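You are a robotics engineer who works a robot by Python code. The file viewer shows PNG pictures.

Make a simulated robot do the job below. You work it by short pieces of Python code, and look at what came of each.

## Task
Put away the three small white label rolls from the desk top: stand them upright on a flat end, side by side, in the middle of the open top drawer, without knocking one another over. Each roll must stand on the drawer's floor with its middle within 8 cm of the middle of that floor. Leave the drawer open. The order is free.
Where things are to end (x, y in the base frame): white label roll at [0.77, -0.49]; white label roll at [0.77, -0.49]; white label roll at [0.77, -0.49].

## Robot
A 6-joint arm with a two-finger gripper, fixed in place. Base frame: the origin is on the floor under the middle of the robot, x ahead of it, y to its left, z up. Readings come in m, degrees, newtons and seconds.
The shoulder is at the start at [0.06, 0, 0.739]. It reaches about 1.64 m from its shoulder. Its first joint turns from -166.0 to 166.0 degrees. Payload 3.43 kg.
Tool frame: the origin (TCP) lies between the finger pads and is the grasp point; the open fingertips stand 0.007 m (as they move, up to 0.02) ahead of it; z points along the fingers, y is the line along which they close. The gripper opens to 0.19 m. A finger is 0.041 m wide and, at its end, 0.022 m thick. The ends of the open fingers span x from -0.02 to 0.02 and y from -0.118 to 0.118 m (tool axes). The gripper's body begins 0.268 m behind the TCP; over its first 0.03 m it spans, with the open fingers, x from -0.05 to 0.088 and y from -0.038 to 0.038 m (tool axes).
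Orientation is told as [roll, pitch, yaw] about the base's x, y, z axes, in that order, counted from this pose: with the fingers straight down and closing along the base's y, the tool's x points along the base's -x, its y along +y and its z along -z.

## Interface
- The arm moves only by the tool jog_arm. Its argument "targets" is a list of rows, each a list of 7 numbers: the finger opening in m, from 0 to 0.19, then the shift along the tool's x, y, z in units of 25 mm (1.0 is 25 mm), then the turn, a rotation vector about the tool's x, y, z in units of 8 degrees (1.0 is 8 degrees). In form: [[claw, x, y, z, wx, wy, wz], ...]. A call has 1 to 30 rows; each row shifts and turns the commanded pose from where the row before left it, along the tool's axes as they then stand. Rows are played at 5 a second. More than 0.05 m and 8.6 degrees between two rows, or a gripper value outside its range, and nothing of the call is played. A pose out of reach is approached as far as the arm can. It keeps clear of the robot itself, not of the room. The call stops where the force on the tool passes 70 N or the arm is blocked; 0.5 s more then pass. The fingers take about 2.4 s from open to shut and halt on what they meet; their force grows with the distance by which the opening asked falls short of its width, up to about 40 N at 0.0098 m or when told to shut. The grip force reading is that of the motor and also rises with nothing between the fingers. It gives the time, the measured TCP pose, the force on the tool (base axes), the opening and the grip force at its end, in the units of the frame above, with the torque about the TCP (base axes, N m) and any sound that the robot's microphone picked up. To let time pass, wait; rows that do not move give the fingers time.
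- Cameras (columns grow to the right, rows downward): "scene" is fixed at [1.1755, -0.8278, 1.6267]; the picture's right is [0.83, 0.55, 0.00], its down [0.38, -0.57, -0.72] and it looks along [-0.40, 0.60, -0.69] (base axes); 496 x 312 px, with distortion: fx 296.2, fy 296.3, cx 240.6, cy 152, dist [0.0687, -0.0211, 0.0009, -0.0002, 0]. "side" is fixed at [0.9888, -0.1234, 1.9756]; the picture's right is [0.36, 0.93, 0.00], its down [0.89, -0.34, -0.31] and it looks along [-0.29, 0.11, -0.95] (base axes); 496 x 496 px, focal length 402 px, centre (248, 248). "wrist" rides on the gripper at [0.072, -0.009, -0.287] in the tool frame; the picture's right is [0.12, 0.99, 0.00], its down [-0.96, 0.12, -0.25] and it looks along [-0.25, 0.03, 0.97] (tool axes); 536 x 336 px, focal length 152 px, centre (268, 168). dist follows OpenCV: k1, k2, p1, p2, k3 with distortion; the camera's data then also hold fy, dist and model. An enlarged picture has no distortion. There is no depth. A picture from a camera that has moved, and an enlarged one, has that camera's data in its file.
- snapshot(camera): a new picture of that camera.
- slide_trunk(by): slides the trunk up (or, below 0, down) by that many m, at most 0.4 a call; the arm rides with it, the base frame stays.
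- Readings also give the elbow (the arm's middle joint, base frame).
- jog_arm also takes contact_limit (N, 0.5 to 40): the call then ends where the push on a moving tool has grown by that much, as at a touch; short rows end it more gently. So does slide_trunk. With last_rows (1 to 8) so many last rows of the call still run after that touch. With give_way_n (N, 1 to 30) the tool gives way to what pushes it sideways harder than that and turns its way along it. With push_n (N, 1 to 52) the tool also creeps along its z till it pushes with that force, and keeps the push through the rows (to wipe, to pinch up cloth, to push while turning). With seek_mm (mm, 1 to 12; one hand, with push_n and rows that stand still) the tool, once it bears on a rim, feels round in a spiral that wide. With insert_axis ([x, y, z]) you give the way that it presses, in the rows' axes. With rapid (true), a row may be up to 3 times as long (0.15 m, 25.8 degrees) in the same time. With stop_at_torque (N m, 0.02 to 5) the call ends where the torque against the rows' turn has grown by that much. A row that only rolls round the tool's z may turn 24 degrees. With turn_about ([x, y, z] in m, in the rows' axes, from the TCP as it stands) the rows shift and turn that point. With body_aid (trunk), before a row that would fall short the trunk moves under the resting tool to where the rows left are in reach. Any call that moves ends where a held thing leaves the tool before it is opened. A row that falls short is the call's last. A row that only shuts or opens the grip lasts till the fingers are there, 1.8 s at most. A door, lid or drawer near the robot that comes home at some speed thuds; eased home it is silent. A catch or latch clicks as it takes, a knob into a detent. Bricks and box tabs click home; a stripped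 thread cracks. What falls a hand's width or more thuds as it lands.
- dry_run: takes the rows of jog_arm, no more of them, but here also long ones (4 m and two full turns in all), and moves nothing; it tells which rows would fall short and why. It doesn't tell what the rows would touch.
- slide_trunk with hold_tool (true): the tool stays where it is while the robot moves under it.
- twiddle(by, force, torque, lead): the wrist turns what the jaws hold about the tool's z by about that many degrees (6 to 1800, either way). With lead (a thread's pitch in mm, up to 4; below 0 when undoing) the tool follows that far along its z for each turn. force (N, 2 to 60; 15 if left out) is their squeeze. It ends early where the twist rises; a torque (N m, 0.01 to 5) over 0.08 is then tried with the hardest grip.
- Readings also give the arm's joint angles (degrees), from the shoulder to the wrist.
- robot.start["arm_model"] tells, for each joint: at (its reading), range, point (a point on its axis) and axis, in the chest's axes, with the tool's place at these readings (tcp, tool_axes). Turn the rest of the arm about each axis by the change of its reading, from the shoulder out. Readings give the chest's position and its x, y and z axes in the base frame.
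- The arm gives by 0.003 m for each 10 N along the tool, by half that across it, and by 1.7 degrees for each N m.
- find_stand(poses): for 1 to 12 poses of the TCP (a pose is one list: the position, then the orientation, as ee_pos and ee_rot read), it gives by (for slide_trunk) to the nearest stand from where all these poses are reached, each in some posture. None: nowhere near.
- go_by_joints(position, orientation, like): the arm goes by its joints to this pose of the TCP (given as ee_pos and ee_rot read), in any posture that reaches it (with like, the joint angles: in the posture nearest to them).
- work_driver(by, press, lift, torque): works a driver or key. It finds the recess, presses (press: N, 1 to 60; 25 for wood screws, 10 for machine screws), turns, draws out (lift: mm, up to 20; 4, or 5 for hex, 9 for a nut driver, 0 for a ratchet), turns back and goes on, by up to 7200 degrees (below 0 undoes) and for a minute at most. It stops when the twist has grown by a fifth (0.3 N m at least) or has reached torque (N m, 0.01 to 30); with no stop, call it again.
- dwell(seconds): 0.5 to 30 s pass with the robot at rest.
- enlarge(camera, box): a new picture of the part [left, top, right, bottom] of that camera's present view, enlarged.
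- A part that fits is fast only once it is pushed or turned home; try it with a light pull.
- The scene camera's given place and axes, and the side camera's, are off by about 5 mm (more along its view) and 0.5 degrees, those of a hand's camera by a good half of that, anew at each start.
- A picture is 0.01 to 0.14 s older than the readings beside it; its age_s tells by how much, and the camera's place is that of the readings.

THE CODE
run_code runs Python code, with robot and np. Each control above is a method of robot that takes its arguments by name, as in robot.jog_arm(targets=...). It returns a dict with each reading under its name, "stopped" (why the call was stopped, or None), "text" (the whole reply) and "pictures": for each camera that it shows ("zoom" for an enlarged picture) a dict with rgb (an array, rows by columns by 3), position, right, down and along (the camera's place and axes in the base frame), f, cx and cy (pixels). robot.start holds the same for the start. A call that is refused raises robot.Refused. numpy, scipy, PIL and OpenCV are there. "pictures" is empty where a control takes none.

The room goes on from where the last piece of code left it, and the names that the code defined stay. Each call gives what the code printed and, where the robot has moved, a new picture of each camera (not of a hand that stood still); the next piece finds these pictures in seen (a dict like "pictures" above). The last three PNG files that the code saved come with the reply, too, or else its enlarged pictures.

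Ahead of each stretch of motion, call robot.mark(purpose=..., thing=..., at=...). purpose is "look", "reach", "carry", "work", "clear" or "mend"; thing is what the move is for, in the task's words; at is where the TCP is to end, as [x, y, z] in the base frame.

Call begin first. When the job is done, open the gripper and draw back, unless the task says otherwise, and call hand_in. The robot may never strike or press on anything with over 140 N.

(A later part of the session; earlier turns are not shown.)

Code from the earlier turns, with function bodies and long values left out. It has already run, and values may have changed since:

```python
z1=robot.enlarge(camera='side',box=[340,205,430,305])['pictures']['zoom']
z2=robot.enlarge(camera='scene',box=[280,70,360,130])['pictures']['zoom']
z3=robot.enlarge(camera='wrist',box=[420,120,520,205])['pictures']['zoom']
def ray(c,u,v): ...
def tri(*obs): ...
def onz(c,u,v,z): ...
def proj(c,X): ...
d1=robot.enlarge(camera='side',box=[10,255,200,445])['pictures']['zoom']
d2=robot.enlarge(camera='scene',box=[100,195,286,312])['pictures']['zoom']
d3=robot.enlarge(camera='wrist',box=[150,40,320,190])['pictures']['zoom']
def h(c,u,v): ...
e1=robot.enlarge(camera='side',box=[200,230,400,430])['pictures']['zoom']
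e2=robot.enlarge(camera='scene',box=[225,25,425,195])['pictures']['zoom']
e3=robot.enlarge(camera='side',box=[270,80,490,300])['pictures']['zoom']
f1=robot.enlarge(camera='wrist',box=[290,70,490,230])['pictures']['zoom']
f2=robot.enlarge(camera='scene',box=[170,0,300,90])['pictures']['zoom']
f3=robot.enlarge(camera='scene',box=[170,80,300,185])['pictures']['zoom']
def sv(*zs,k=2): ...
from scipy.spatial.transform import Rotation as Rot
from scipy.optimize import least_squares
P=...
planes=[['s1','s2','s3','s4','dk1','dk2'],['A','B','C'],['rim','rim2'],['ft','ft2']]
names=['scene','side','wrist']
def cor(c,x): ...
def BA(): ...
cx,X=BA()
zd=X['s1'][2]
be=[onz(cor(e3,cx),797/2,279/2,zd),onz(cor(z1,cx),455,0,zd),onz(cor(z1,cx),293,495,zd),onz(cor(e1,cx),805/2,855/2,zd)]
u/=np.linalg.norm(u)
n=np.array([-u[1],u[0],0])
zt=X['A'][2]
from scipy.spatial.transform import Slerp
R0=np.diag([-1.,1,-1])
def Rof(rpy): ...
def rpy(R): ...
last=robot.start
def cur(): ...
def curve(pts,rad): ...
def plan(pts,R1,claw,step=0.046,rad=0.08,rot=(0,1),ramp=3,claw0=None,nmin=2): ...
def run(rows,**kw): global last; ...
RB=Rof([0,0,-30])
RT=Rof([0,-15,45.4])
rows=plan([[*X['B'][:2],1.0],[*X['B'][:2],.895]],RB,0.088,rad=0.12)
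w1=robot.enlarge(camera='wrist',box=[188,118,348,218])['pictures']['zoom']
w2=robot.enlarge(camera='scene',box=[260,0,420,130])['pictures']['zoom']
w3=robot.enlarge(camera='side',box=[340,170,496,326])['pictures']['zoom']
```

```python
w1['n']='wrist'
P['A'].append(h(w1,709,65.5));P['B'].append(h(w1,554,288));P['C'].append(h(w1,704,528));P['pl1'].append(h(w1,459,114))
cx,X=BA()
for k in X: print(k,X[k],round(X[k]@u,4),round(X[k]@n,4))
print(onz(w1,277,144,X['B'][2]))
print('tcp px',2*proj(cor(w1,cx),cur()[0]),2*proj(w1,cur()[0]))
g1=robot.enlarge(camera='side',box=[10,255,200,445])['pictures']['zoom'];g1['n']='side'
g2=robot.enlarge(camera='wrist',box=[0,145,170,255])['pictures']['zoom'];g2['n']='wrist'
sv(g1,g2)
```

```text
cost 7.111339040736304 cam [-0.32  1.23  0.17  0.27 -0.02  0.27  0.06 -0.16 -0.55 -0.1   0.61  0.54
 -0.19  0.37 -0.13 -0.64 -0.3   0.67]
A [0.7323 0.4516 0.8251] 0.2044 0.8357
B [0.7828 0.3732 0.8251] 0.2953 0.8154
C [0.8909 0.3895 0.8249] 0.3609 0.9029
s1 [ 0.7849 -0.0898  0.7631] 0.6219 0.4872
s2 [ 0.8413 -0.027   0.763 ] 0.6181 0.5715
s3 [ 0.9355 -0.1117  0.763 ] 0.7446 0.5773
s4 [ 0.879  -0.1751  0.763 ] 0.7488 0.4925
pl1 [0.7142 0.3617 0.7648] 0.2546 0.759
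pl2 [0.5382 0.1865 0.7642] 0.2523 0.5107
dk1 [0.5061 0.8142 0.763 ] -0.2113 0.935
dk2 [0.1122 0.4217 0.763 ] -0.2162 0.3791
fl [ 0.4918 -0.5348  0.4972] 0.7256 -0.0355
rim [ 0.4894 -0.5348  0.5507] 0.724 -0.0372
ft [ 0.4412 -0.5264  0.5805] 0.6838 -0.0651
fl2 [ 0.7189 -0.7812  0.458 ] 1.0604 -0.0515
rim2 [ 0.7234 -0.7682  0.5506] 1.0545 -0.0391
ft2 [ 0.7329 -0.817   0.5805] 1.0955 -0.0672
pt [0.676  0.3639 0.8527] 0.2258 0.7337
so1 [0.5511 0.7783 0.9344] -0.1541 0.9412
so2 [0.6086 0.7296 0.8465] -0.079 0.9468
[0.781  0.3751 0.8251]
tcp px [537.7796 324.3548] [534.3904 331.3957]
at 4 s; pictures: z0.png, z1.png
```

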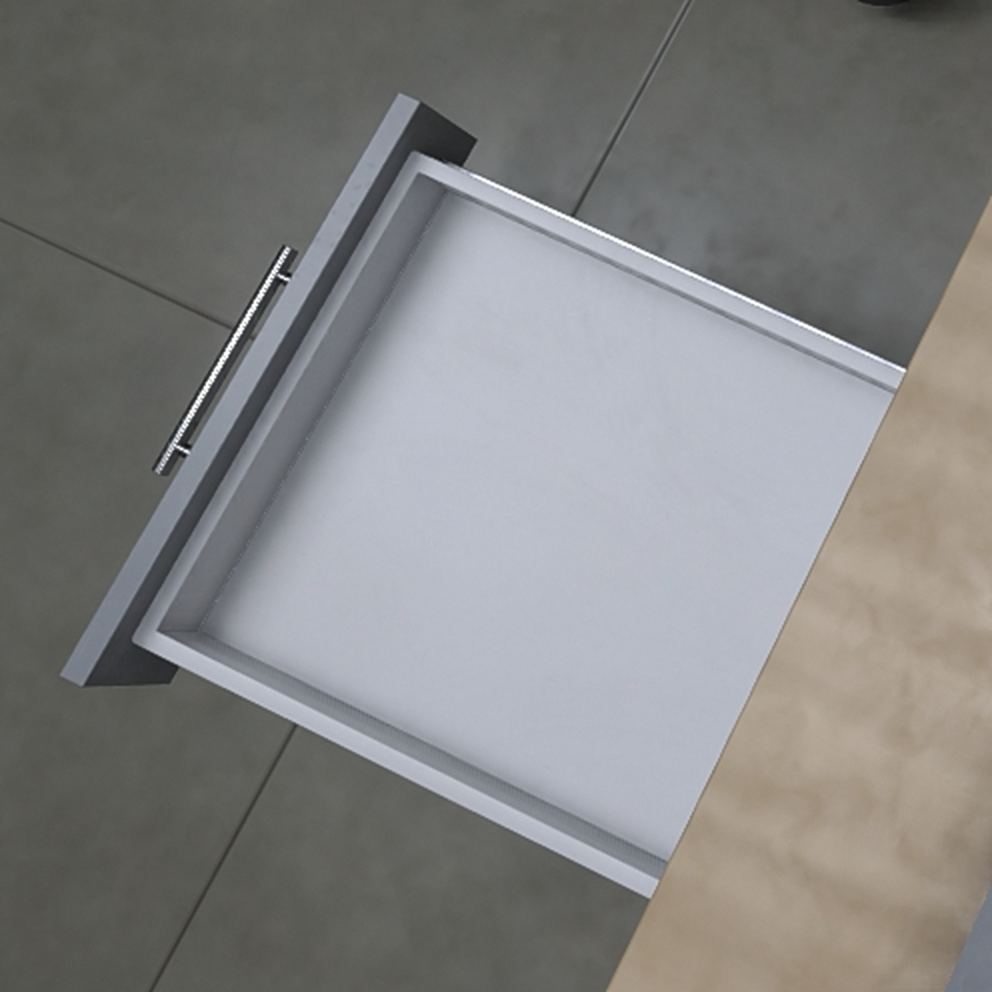

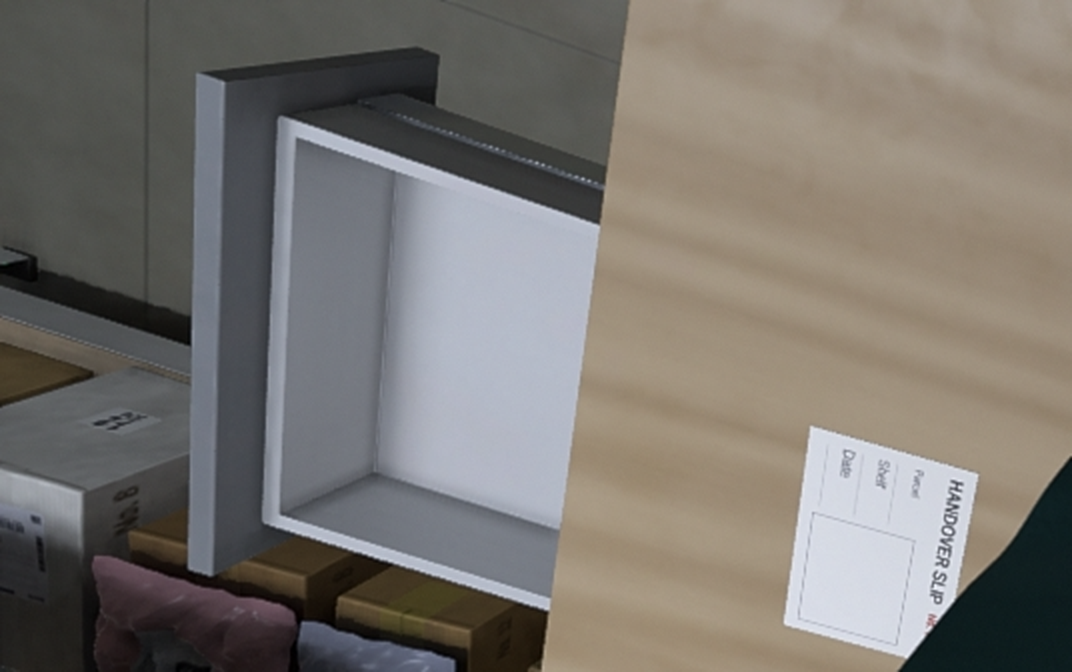

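```python
P['rim'].append(h(g2,296,138));P['rim2'].append(h(g2,280,514));P['fl2'].append(h(g2,376,472));P['ft'].append(h(g2,197,73));P['ft2'].append(h(g2,188,570))
P['s1'].append(h(g2,811,426));P['s2'].append(h(g2,979,474));P['s4'].append(h(g2,783,624))
cx,X=BA()
for k in X: print(k,X[k],round(X[k]@u,4),round(X[k]@n,4))
print('tcp px',2*proj(cor(w1,cx),cur()[0]))
p,R=cur()
for a in [(.02,0,.015),(-.02,0,-.015)]: print(2*proj(cor(w1,cx),p+R@a))
```

```text
cost 12.62933992757578 cam [-0.35  1.27  0.19  0.31 -0.09  0.47 -0.05 -0.04 -0.6   0.02  0.6   0.67
 -0.2   0.37 -0.15 -0.25 -0.43  0.84]
A [0.7318 0.4518 0.8243] 0.2038 0.8355
B [0.7823 0.3732 0.8243] 0.295 0.815
C [0.8905 0.3894 0.8241] 0.3607 0.9025
s1 [ 0.7841 -0.0905  0.7634] 0.6219 0.4861
s2 [ 0.8408 -0.0275  0.7631] 0.618 0.5707
s3 [ 0.9347 -0.1124  0.7631] 0.7445 0.5762
s4 [ 0.878  -0.1758  0.7632] 0.7487 0.4913
pl1 [0.7134 0.3618 0.7641] 0.254 0.7585
pl2 [0.5375 0.1865 0.7642] 0.2518 0.5102
dk1 [0.506  0.8142 0.7631] -0.2114 0.935
dk2 [0.1113 0.4223 0.7632] -0.2173 0.3789
fl [ 0.49   -0.5351  0.4977] 0.7246 -0.0369
rim [ 0.4887 -0.5352  0.5527] 0.7238 -0.0379
ft [ 0.4385 -0.5266  0.579 ] 0.682 -0.0671
fl2 [ 0.723  -0.7649  0.4973] 1.0519 -0.037
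rim2 [ 0.7219 -0.7679  0.5526] 1.0532 -0.04
ft2 [ 0.7312 -0.8185  0.5792] 1.0953 -0.0695
pt [0.6755 0.3639 0.8522] 0.2254 0.7334
so1 [0.5508 0.7793 0.9336] -0.155 0.9416
so2 [0.6082 0.7304 0.8456] -0.0798 0.9471
tcp px [538.5786 326.3152]
[546.2721 250.2893]
[530.3752 407.3787]
at 4 s; pictures: none, as the robot has not moved
```

```python
gB=np.array([.7826,.3742,.800])
robot.mark(purpose='reach',thing='white label roll',at=gB.tolist())
run(plan([gB+[0,0,.05],gB],RB,0.088,step=0.022,rad=.02,ramp=2)+[[0.049,0,0,0,0,0,0]])
w1=robot.enlarge(camera='wrist',box=[218,136,318,200])['pictures']['zoom'];w1['n']='wrist'
w2=robot.enlarge(camera='scene',box=[270,70,360,128])['pictures']['zoom']
sv(w1,w2)
```

```text
time_s: 7.2
ee_pos: [0.7815, 0.3754, 0.8009]
ee_rot: [0.0, 0.0, -30.2]
wrist_force: [-0.7, -0.1, 1.1]
ft_torque: [0.0, 0.0, 0.0]
gripper_width: 0.0576
grasp_force: 30.1
joint angles: [-27.4, 23.3, 0.0, 89.5, 0.0, 67.2, 57.6]
elbow: [0.3488, 0.148, 1.3689]
joints allow a turn about the tool's z of: [110.0, -230.0]
trunk travel left (down, up): [-0.114, 0.126]
chest position: [0.0008, -0.0004, 0.739]
chest axes: [[1.0, 0.0, -0.0001], [0.0, 1.0, -0.0002], [0.0001, 0.0002, 1.0]]
at 7 s; pictures: scene, wrist, side, z0.png, z1.png
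```

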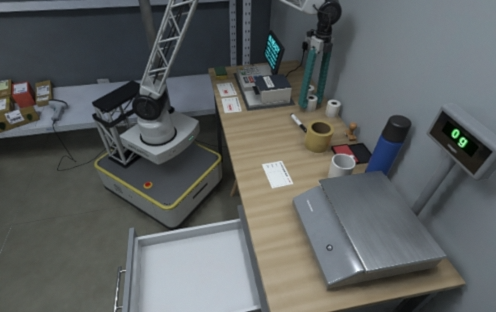

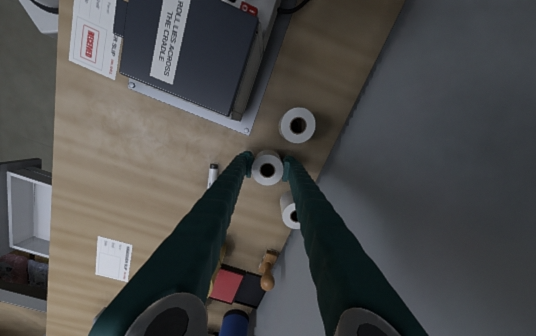

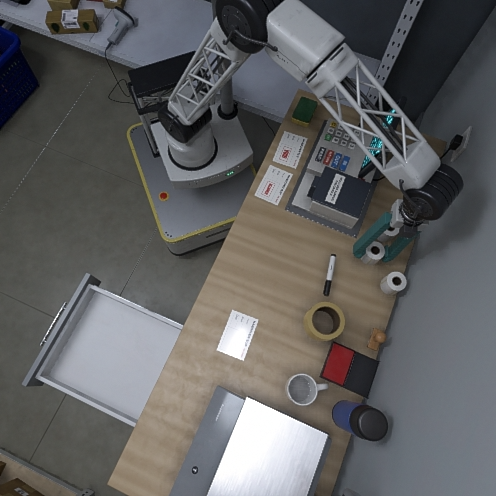

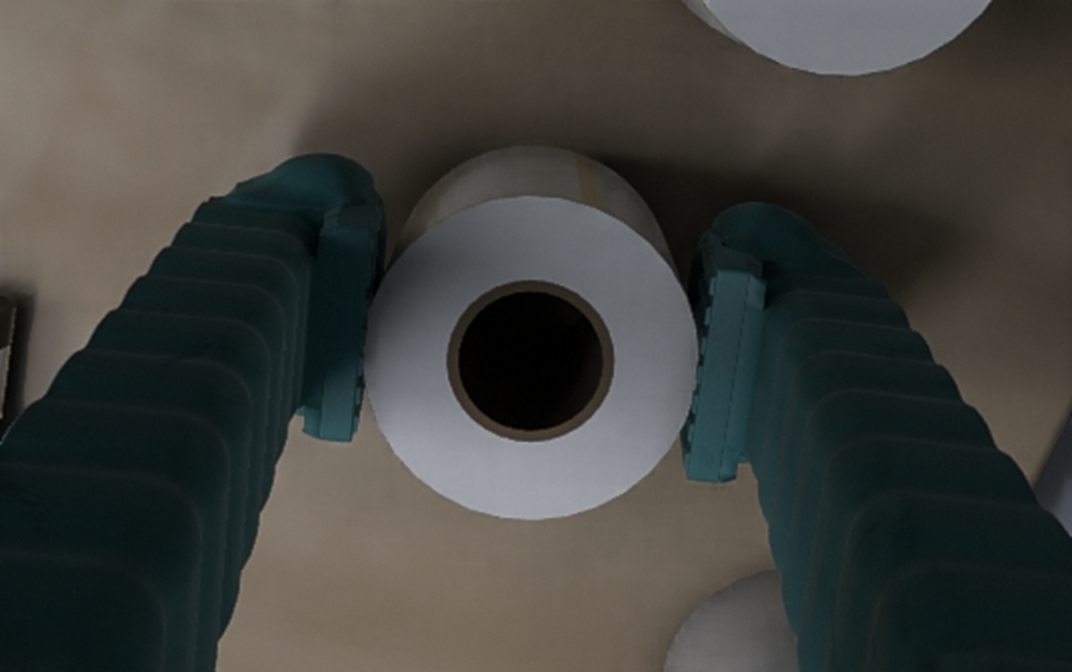

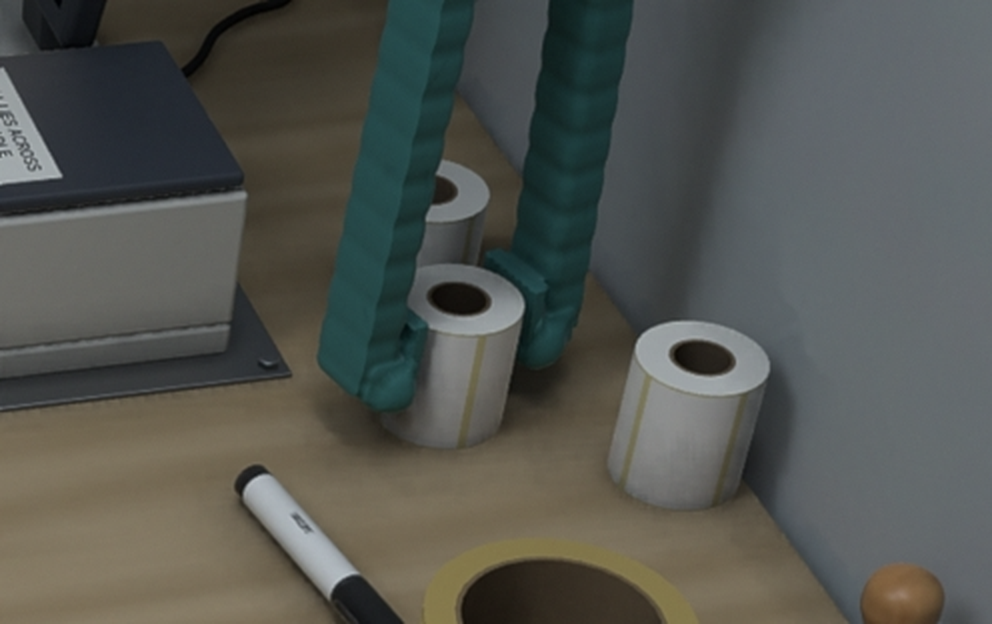

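```python
p,R=cur();top=onz(cor(w1,cx),530/2,360/2,X['B'][2]);offB=R.T@(top-p);print('top in tool',offB,top)
def UN(a,b,z): return a*u+b*n+np.array([0,0,z])
u0,n0,sp=0.889,0.192,0.065
RD=Rof([0,0,-44.6])
tB=UN(u0+sp,n0,.5355)
rows=plan([[p[0],p[1],.95],[tB[0],tB[1],.88],tB+[0,0,.018]],RD,0.049,rad=[.08,.16],rot=(.08,.8))
print(len(rows),robot.dry_run(targets=rows[:30])['text'])
```

```text
top in tool [-0.0011 -0.001  -0.0234] [0.7819 0.3739 0.8243]
31 every row is in reach
at 7 s; pictures: scene, wrist, side
```

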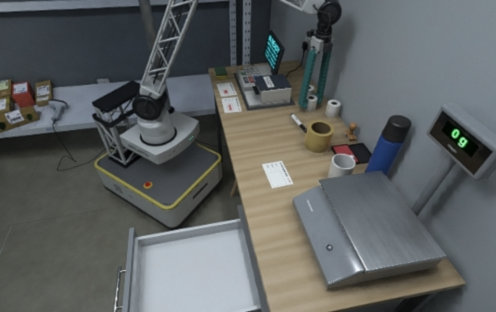

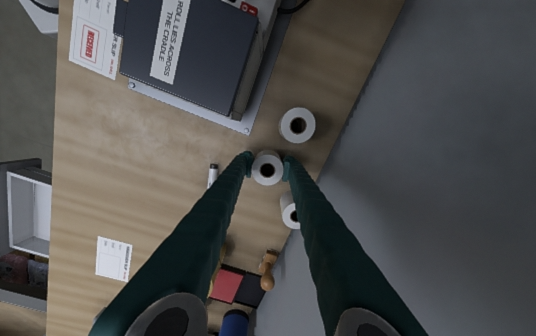

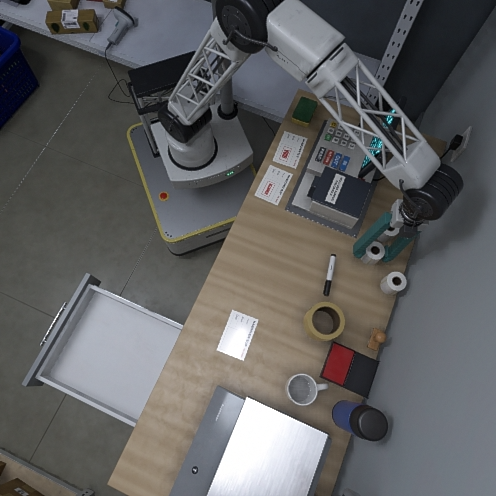

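```python
rows=plan([[p[0],p[1],.95],[tB[0],tB[1],.88],tB+[0,0,.022]],RD,0.049,rad=[.08,.18],rot=(.08,.8),step=.048)
print(len(rows))
robot.mark(purpose='carry',thing='white label roll',at=tB.tolist())
run(rows)
w1=robot.enlarge(camera='wrist',box=[218,136,318,200])['pictures']['zoom'];w1['n']='wrist'
w2=robot.enlarge(camera='scene',box=[150,245,256,312])['pictures']['zoom'];w2['n']='scene'
w3=robot.snapshot(camera='wrist')['pictures']['wrist'];w3['n']='wrist'
sv(w1,w2,w3)
```

```text
30
time_s: 9.9
ee_pos: [0.7944, 0.0353, 0.9216]
ee_rot: [0.7, 0.2, -35.9]
wrist_force: [0.6, -0.1, 0.3]
ft_torque: [-0.06, 0.03, 0.02]
gripper_width: 0.0489
grasp_force: 0.1
joint angles: [-2.5, 14.6, 0.0, 89.2, 0.7, 76.0, 38.2]
elbow: [0.2837, 0.0093, 1.4132]
joints allow a turn about the tool's z of: [130.0, -210.0]
trunk travel left (down, up): [-0.114, 0.126]
chest position: [0.0007, -0.0004, 0.739]
chest axes: [[1.0, 0.0002, -0.0001], [-0.0002, 1.0, -0.0001], [0.0001, 0.0001, 1.0]]
heard: thud
stopped in row 12: the held thing left the tool; the commanded pose is now the measured one
at 10 s; pictures: scene, wrist, side, z0.png, z1.png, z2.png
```

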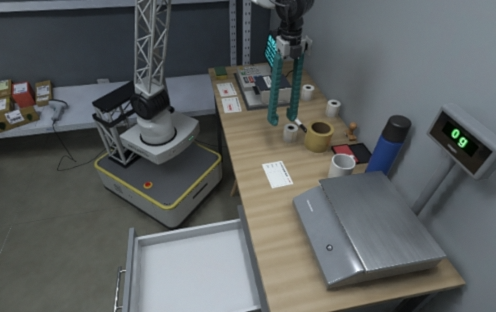

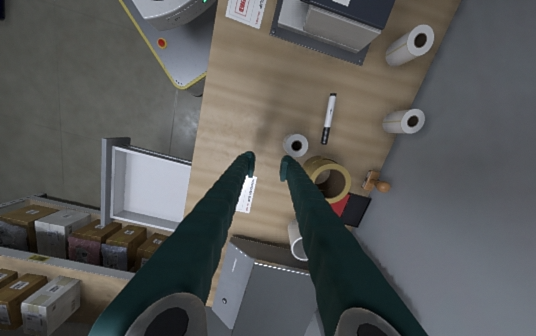

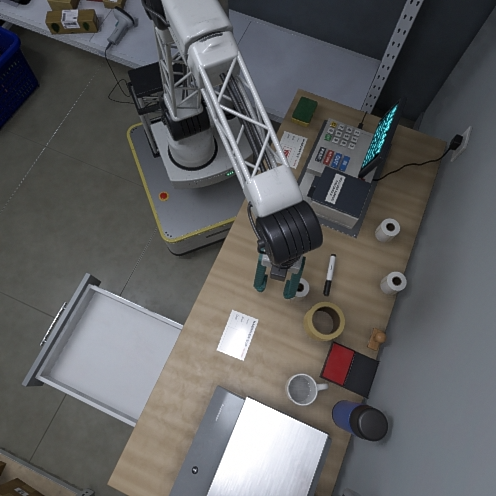

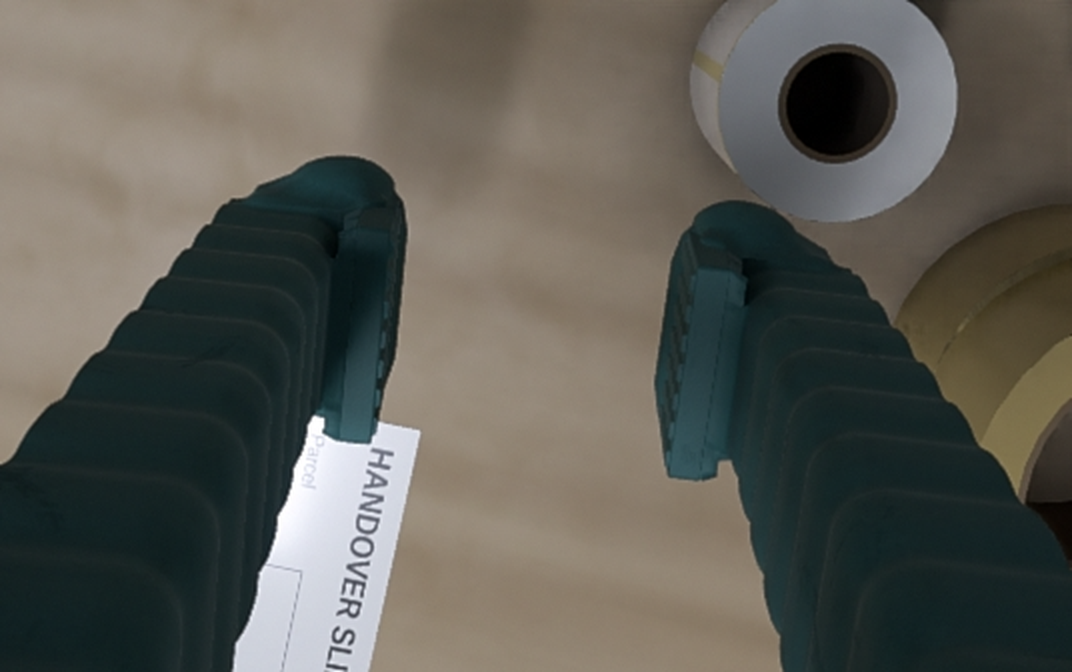

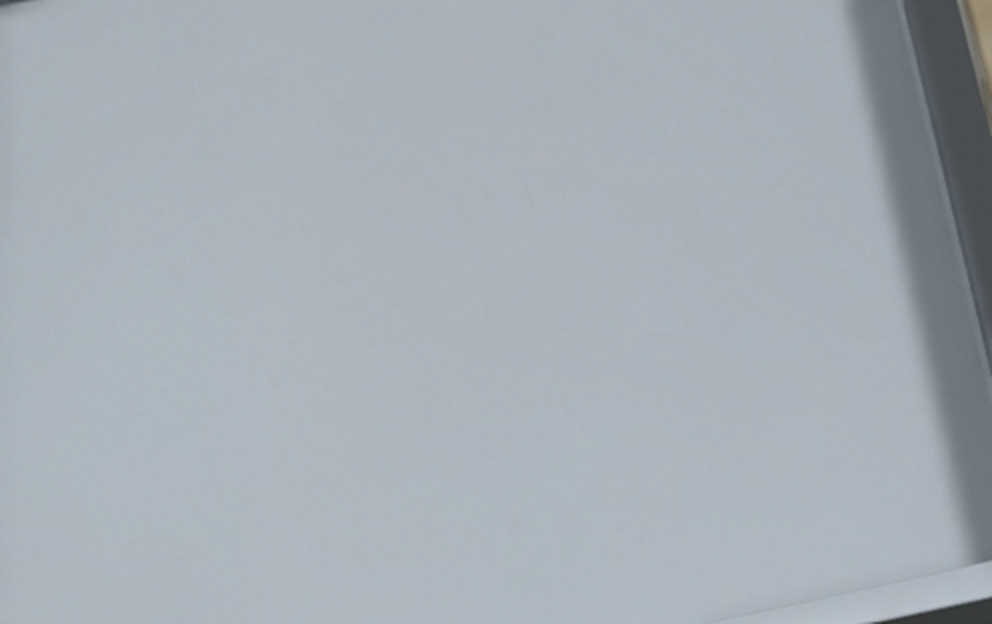

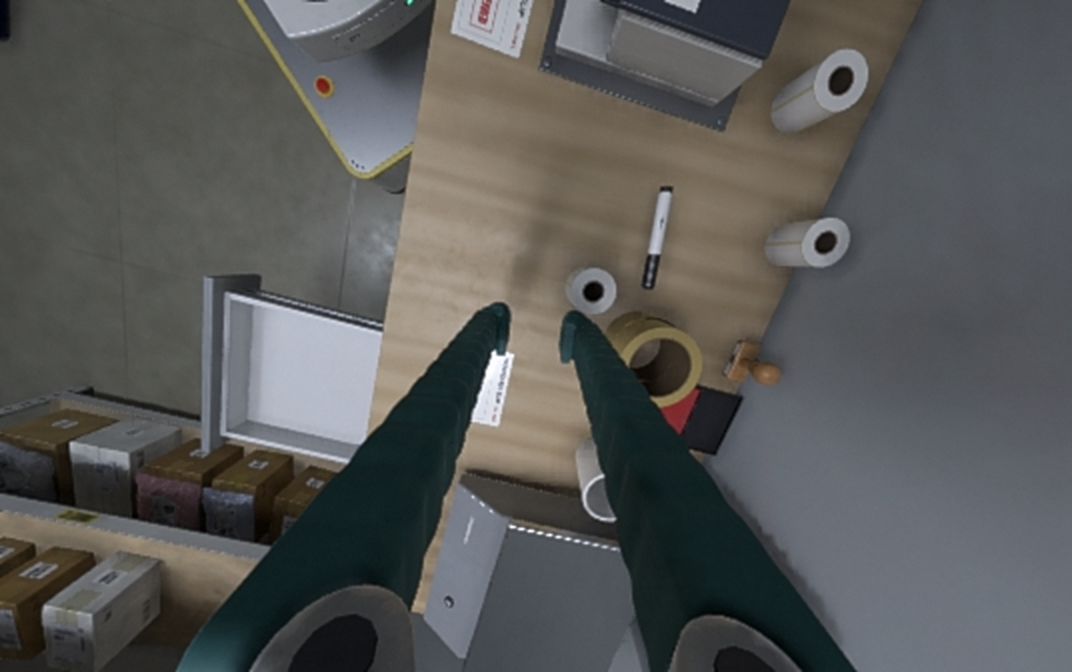

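```python
k1=robot.enlarge(camera='side',box=[240,235,323,318])['pictures']['zoom'];k1['n']='side'
k2=robot.enlarge(camera='scene',box=[245,96,328,148])['pictures']['zoom'];k2['n']='scene'
k3=robot.enlarge(camera='side',box=[200,230,400,430])['pictures']['zoom'];k3['n']='side'
sv(k1,k2,k3)
B2=onz(cor(w1,cx),838/2,103/2,X['B'][2]);print(B2,B2@u,B2@n)
for nm,q,z in [('tape',(626,448),.84),('pen',(626,328),.77),('pen2',(662,118),.77)]:
    t=onz(cor(e1,cx),q[0]/2,q[1]/2,z);print(nm,t,t@u,t@n)
```

```text
[0.8028 0.1131 0.8243] 0.4922398463214893 0.6442326606534461
tape [0.9209 0.1433 0.84  ] 0.5551209685522281 0.7485797722897127
pen [0.8499 0.1904 0.77  ] 0.47147137353008195 0.7323779058503087
pen2 [0.7352 0.2686 0.77  ] 0.3348853671609437 0.7074473141784458
at 10 s; pictures: z0.png, z1.png, z2.png
```

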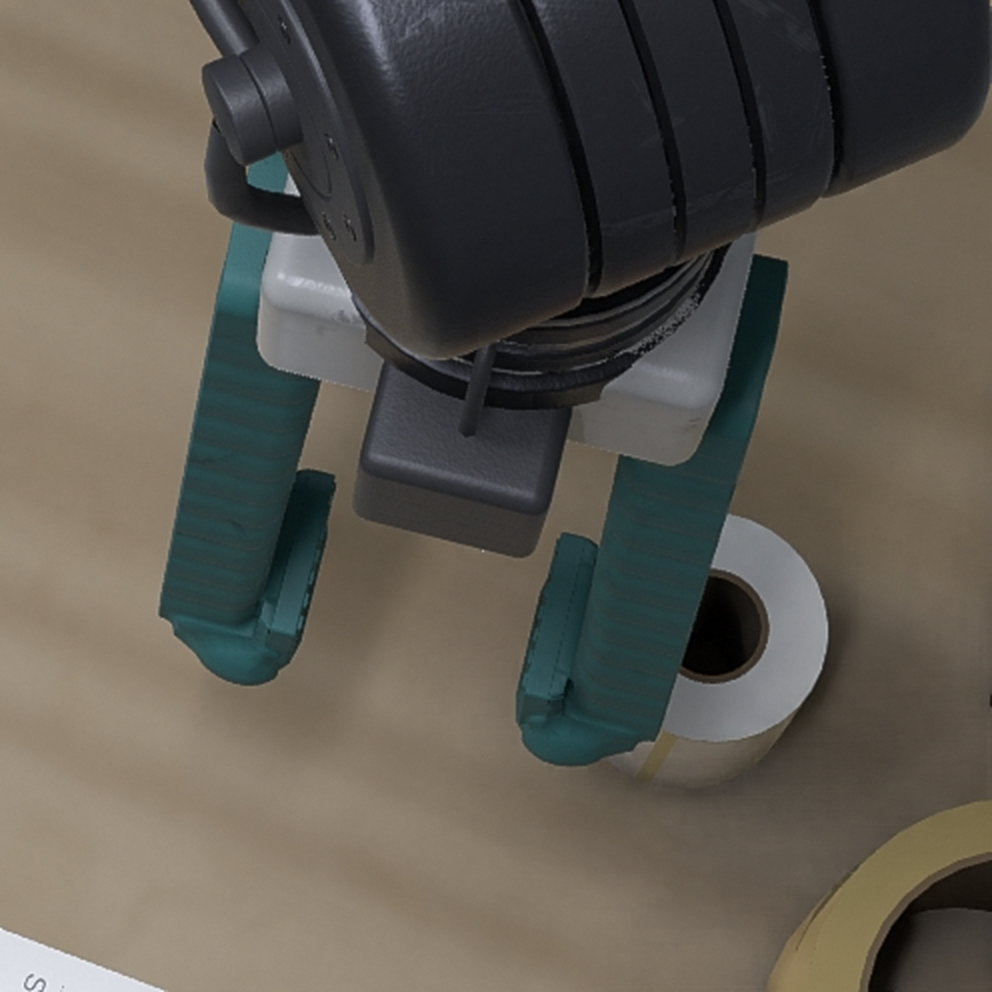

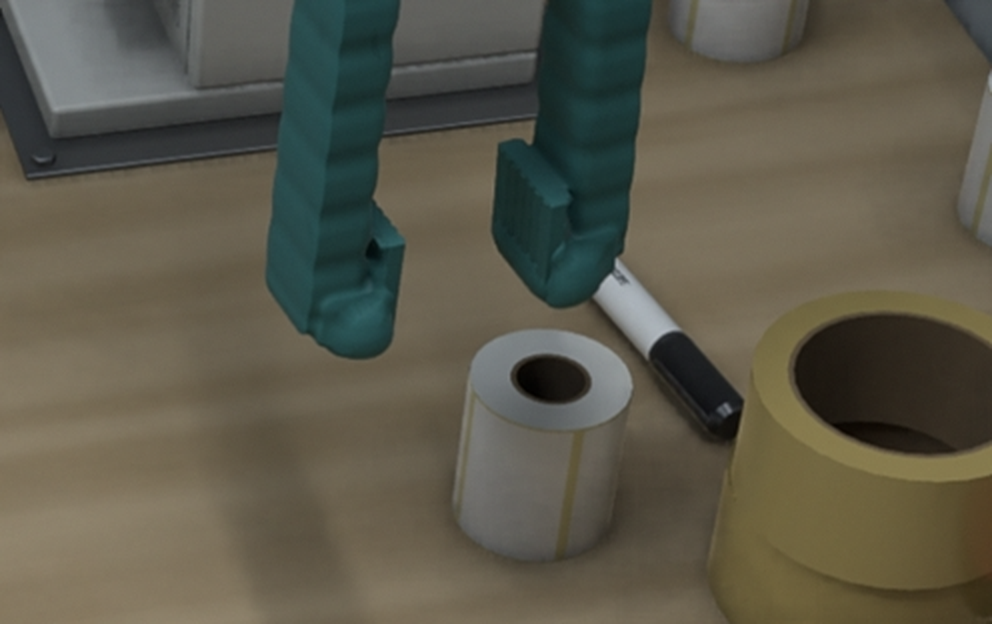

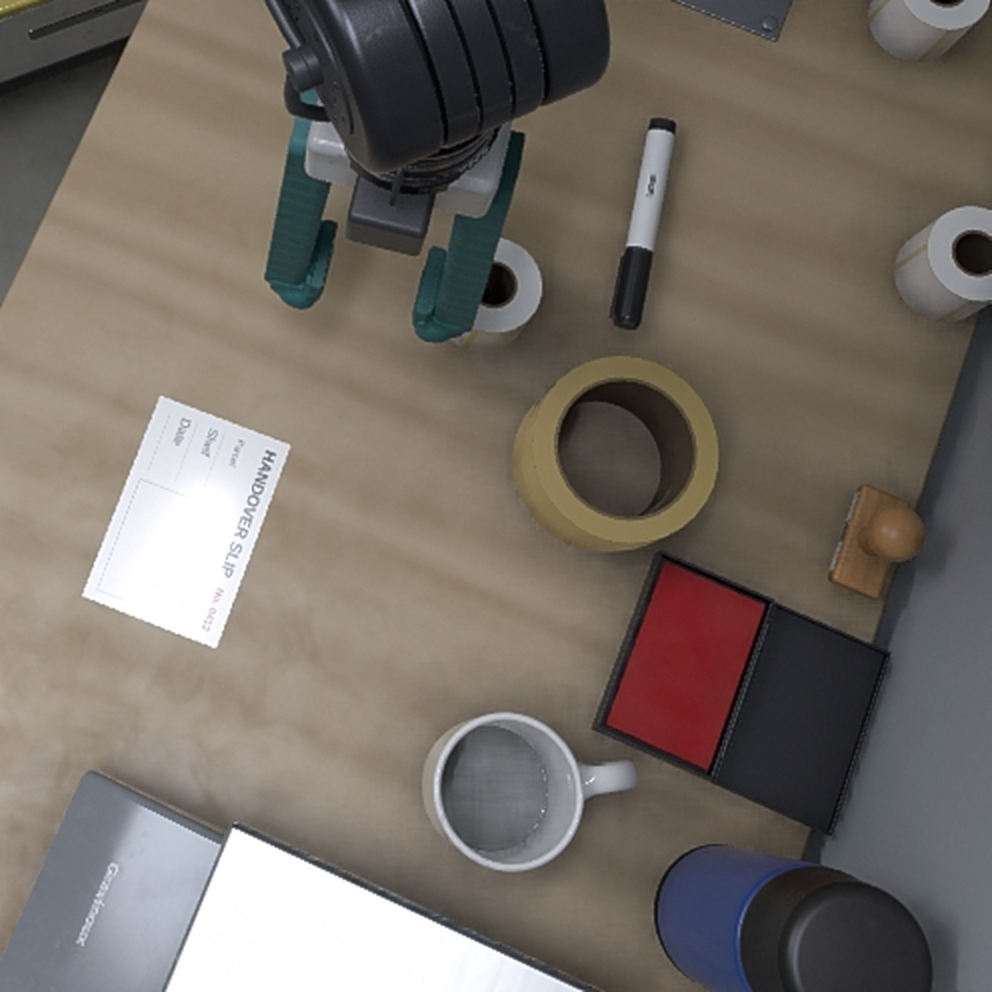

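```python
print(tri((cor(w1,cx),419,51.5),(cor(k2,cx),551/2,378/2),(cor(k1,cx),713/2,627/2)))
gB=np.array([B2[0],B2[1],.792]);RB=Rof([0,0,10])
robot.mark(purpose='mend',thing='white label roll',at=gB.tolist())
run(plan([[gB[0],gB[1],.91],[gB[0],gB[1],.865]],RB,0.086,step=.025,rad=.04,ramp=2,rot=(0,.9)))
w1=robot.enlarge(camera='wrist',box=[208,120,328,196])['pictures']['zoom'];w1['n']='wrist'
k2=robot.enlarge(camera='scene',box=[250,100,333,152])['pictures']['zoom'];k2['n']='scene'
sv(w1,k2)
print(2*proj(cor(w1,cx),B2))
```

```text
(array([0.8038, 0.1139, 0.8249]), [0.0014, 0.0006, 0.0009])
time_s: 12.2
ee_pos: [0.804, 0.1139, 0.8653]
ee_rot: [-0.3, 0.0, 10.3]
wrist_force: [0.1, -0.2, 0.2]
ft_torque: [-0.02, 0.02, 0.01]
gripper_width: 0.0862
grasp_force: 0.1
joint angles: [-8.9, 17.0, 0.0, 92.0, -0.3, 71.1, -1.2]
elbow: [0.3077, 0.0366, 1.4008]
joints allow a turn about the tool's z of: [170.0, -170.0]
trunk travel left (down, up): [-0.114, 0.126]
chest position: [0.0008, -0.0004, 0.739]
chest axes: [[1.0, 0.0, -0.0001], [0.0, 1.0, -0.0001], [0.0001, 0.0001, 1.0]]
[540.0109 368.3281]
at 12 s; pictures: scene, wrist, side, z0.png, z1.png
```

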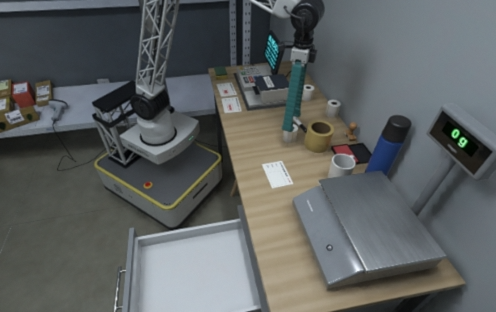

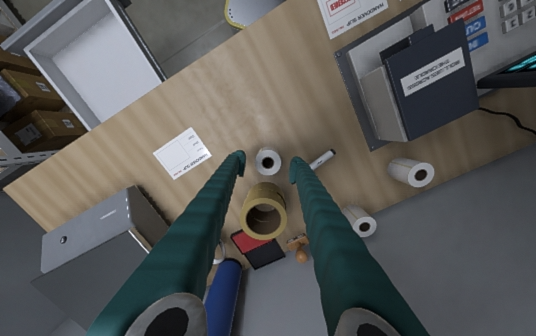

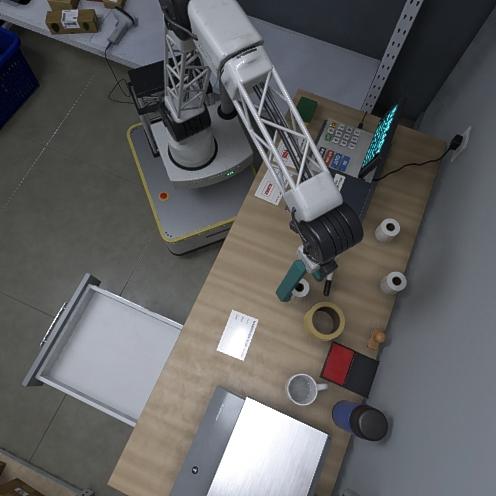

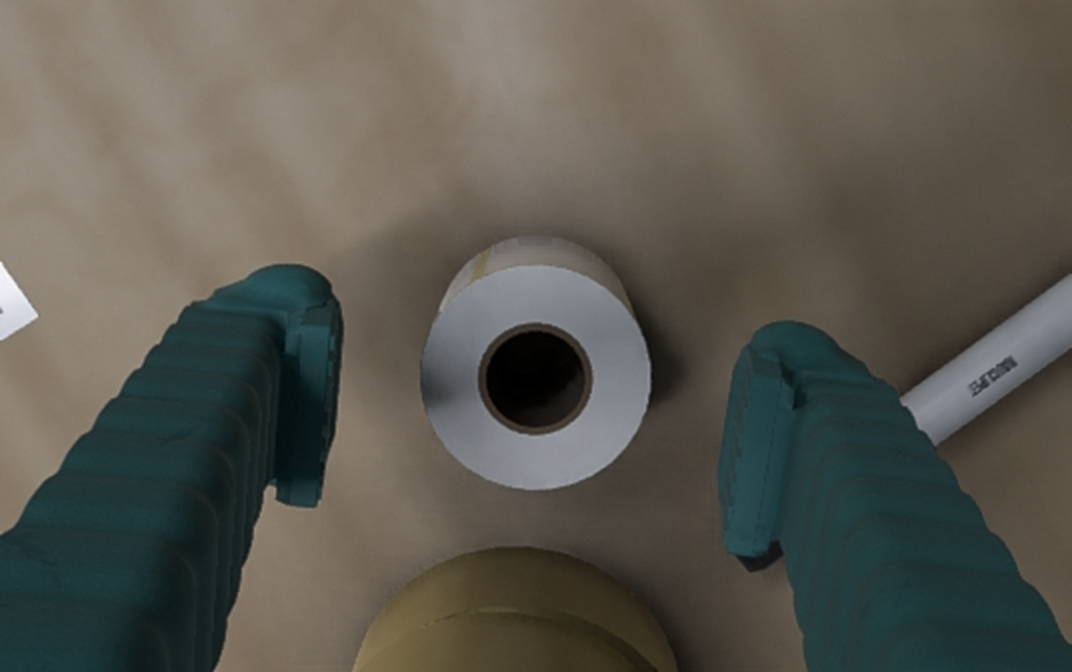

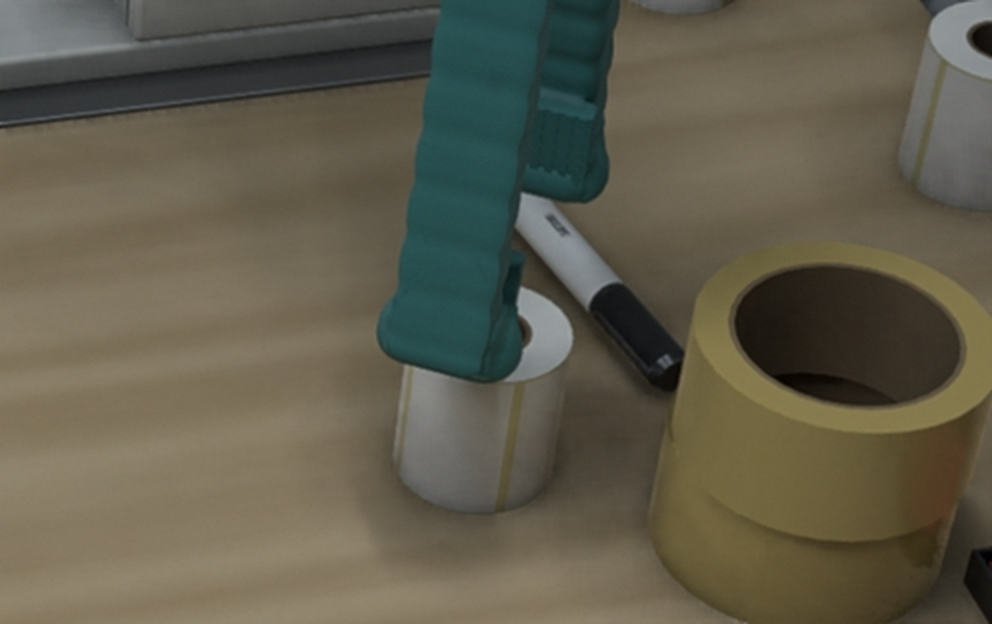

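```python
p,R=cur()
def onplane(c,uu,vv,y):
    o,d=ray(cor(c,cx),uu/2,vv/2);o=R.T@(o-p);d=R.T@d;return o+d*(y-o[1])/d[1]
for q in [(594,118),(585,180),(585,201)]: print(onplane(k2,*q,.043))
for q in [(378,335),(490,381),(400,362),(520,345)]: print(onplane(k2,*q,-.056))
t=tri((cor(k2,cx),594/2,118/2),(cor(w1,cx),727/2,552/2));print('pad top -x corner',R.T@(t[0]-p),t[1])
B2=onz(cor(w1,cx),536/2,379/2,X['B'][2]);print(B2,R.T@(B2-p))
```

```text
[-0.0168  0.043  -0.0283]
[-0.0172  0.043  -0.0018]
[-0.0184  0.043   0.007 ]
[ 0.0272 -0.056   0.0097]
[-0.0133 -0.056   0.017 ]
[ 0.0184 -0.056   0.0188]
[-0.0215 -0.056  -0.0012]
pad top -x corner [-0.0173  0.0395 -0.0306] [0.0002, 0.0002]
[0.8057 0.1129 0.8243] [-0.0015 -0.001   0.041 ]
at 12 s; pictures: none, as the robot has not moved
```

```python
gB=np.array([.8056,.1135,.786])
robot.mark(purpose='mend',thing='white label roll',at=gB.tolist())
run(plan([gB+[0,0,.04],gB],RB,0.086,step=0.02,rad=.02,ramp=2)+[[0.0,0,0,0,0,0,0]])
pg,Rg=cur()
a1=robot.enlarge(camera='wrist',box=[218,136,318,200])['pictures']['zoom'];a1['n']='wrist'
if not last['stopped'] and last['gripper_width']>0.05:
    robot.mark(purpose='mend',thing='white label roll',at=(gB+[0,0,.025]).tolist())
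    run(plan([pg+[0,0,.025]],RB,0.0,step=0.012,ramp=2))
a2=robot.enlarge(camera='wrist',box=[218,136,318,200])['pictures']['zoom'];a2['n']='wrist'
k2=robot.enlarge(camera='scene',box=[250,100,333,152])['pictures']['zoom'];k2['n']='scene'
sv(a1,a2,k2)
```

```text
time_s: 15.2
ee_pos: [0.8057, 0.1144, 0.7862]
ee_rot: [0.4, -0.2, 9.8]
wrist_force: [-0.4, 0.7, 0.4]
ft_torque: [0.0, -0.05, 0.01]
gripper_width: 0.0585
grasp_force: 38.6
joint angles: [-8.6, 19.0, 0.0, 98.2, 0.4, 62.8, -1.3]
elbow: [0.3326, 0.041, 1.3905]
joints allow a turn about the tool's z of: [170.0, -170.0]
trunk travel left (down, up): [-0.114, 0.126]
chest position: [0.0008, -0.0005, 0.739]
chest axes: [[1.0, 0.0, -0.0001], [0.0, 1.0, -0.0001], [0.0001, 0.0001, 1.0]]
time_s: 16.5
ee_pos: [0.8046, 0.114, 0.8115]
ee_rot: [-0.3, 0.2, 9.7]
wrist_force: [0.1, 0.2, -0.8]
ft_torque: [-0.04, -0.01, 0.02]
gripper_width: 0.0585
grasp_force: 38.1
joint angles: [-8.8, 18.4, 0.0, 96.2, -0.3, 65.6, -0.8]
elbow: [0.324, 0.0384, 1.3954]
joints allow a turn about the tool's z of: [170.0, -170.0]
trunk travel left (down, up): [-0.114, 0.126]
chest position: [0.0008, -0.0004, 0.739]
chest axes: [[1.0, 0.0, -0.0001], [0.0, 1.0, -0.0001], [0.0001, 0.0001, 1.0]]
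at 16 s; pictures: scene, wrist, side, z0.png, z1.png, z2.png
```

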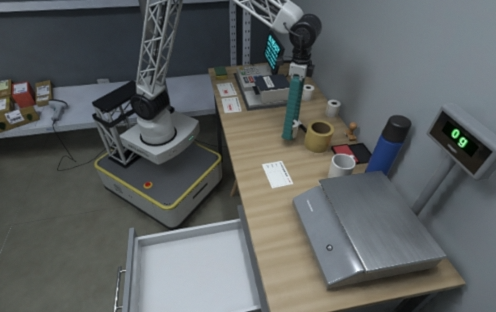

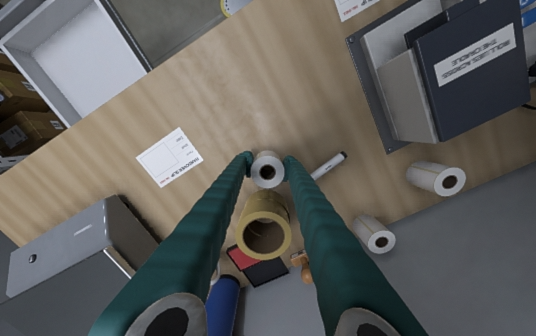

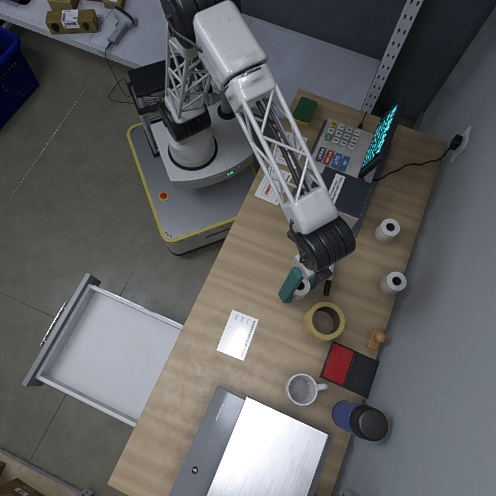

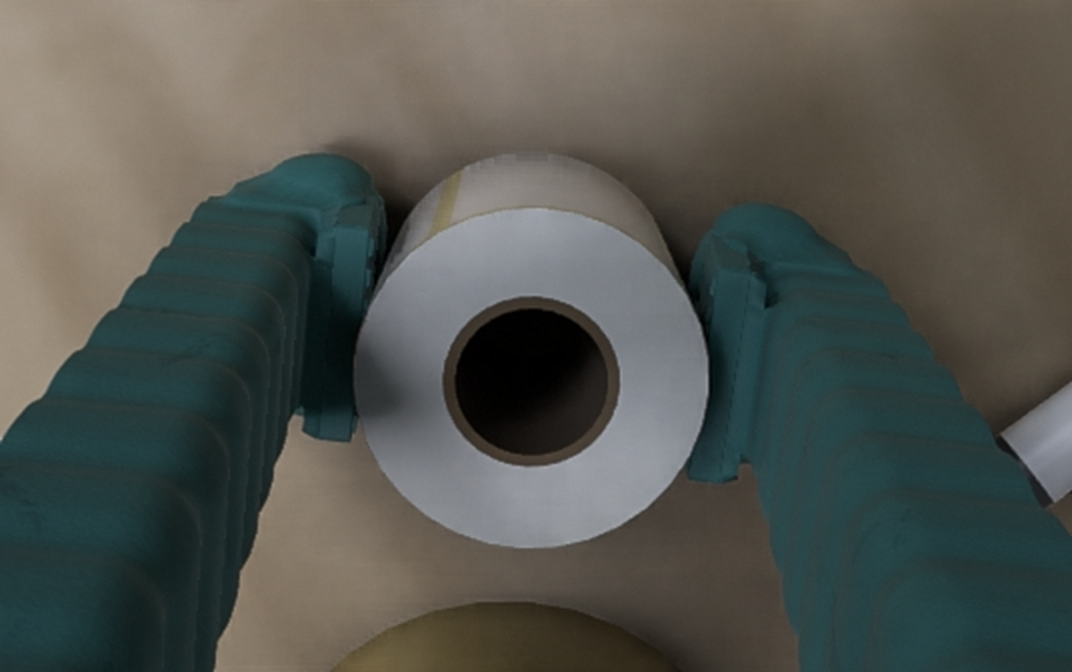

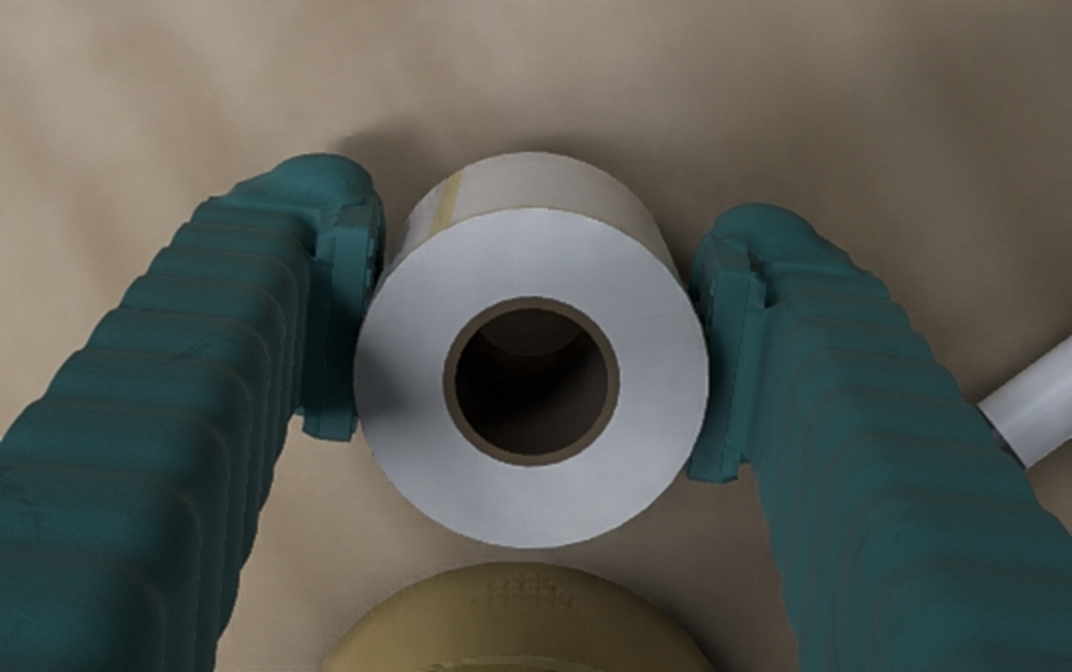

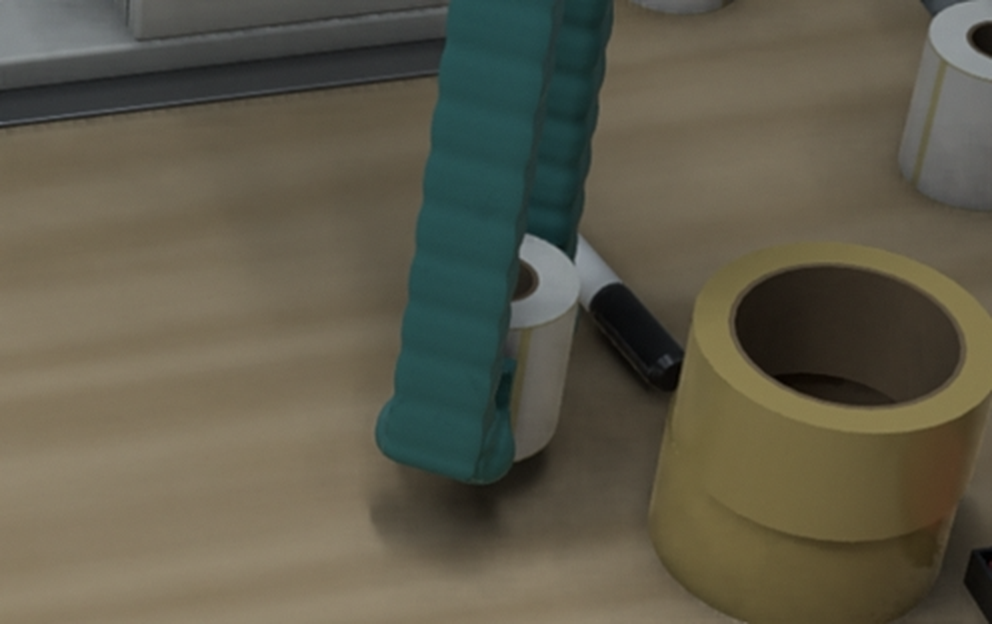

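```python
p,R=cur()
top=onz(cor(a1,cx),532/2,381/2,X['B'][2]);offB=Rg.T@(top-pg);print('top in tool',offB)
tB=UN(u0+sp,n0,.4975+.023)
rows=plan([[p[0],p[1]-.03,.84],[tB[0],tB[1],.83],tB+[0,0,.018]],RD,0.0,rad=[.04,.14],rot=(.1,.8),step=.036)
print(len(rows))
robot.mark(purpose='carry',thing='white label roll',at=tB.tolist())
run(rows)
w1=robot.enlarge(camera='wrist',box=[218,136,318,200])['pictures']['zoom'];w1['n']='wrist'
w2=robot.enlarge(camera='scene',box=[150,245,256,312])['pictures']['zoom'];w2['n']='scene'
w3=robot.snapshot(camera='wrist')['pictures']['wrist'];w3['n']='wrist'
sv(w1,w2,w3)
```

```text
top in tool [ 0.0003 -0.0015 -0.0381]
28
time_s: 22.7
ee_pos: [0.8135, -0.5303, 0.5368]
ee_rot: [-0.2, 0.1, -44.1]
wrist_force: [-0.2, -0.2, -1.0]
ft_torque: [0.0, -0.02, -0.01]
gripper_width: 0.0585
grasp_force: 37.6
joint angles: [35.1, 40.7, 0.0, 89.1, -0.3, 50.2, 9.2]
elbow: [0.4688, -0.2878, 1.2428]
joints allow a turn about the tool's z of: [160.0, -180.0]
trunk travel left (down, up): [-0.114, 0.126]
chest position: [0.0008, -0.0007, 0.739]
chest axes: [[1.0, 0.0, -0.0001], [0.0, 1.0, 0.0002], [0.0001, -0.0002, 1.0]]
at 23 s; pictures: scene, wrist, side, z0.png, z1.png, z2.png
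```

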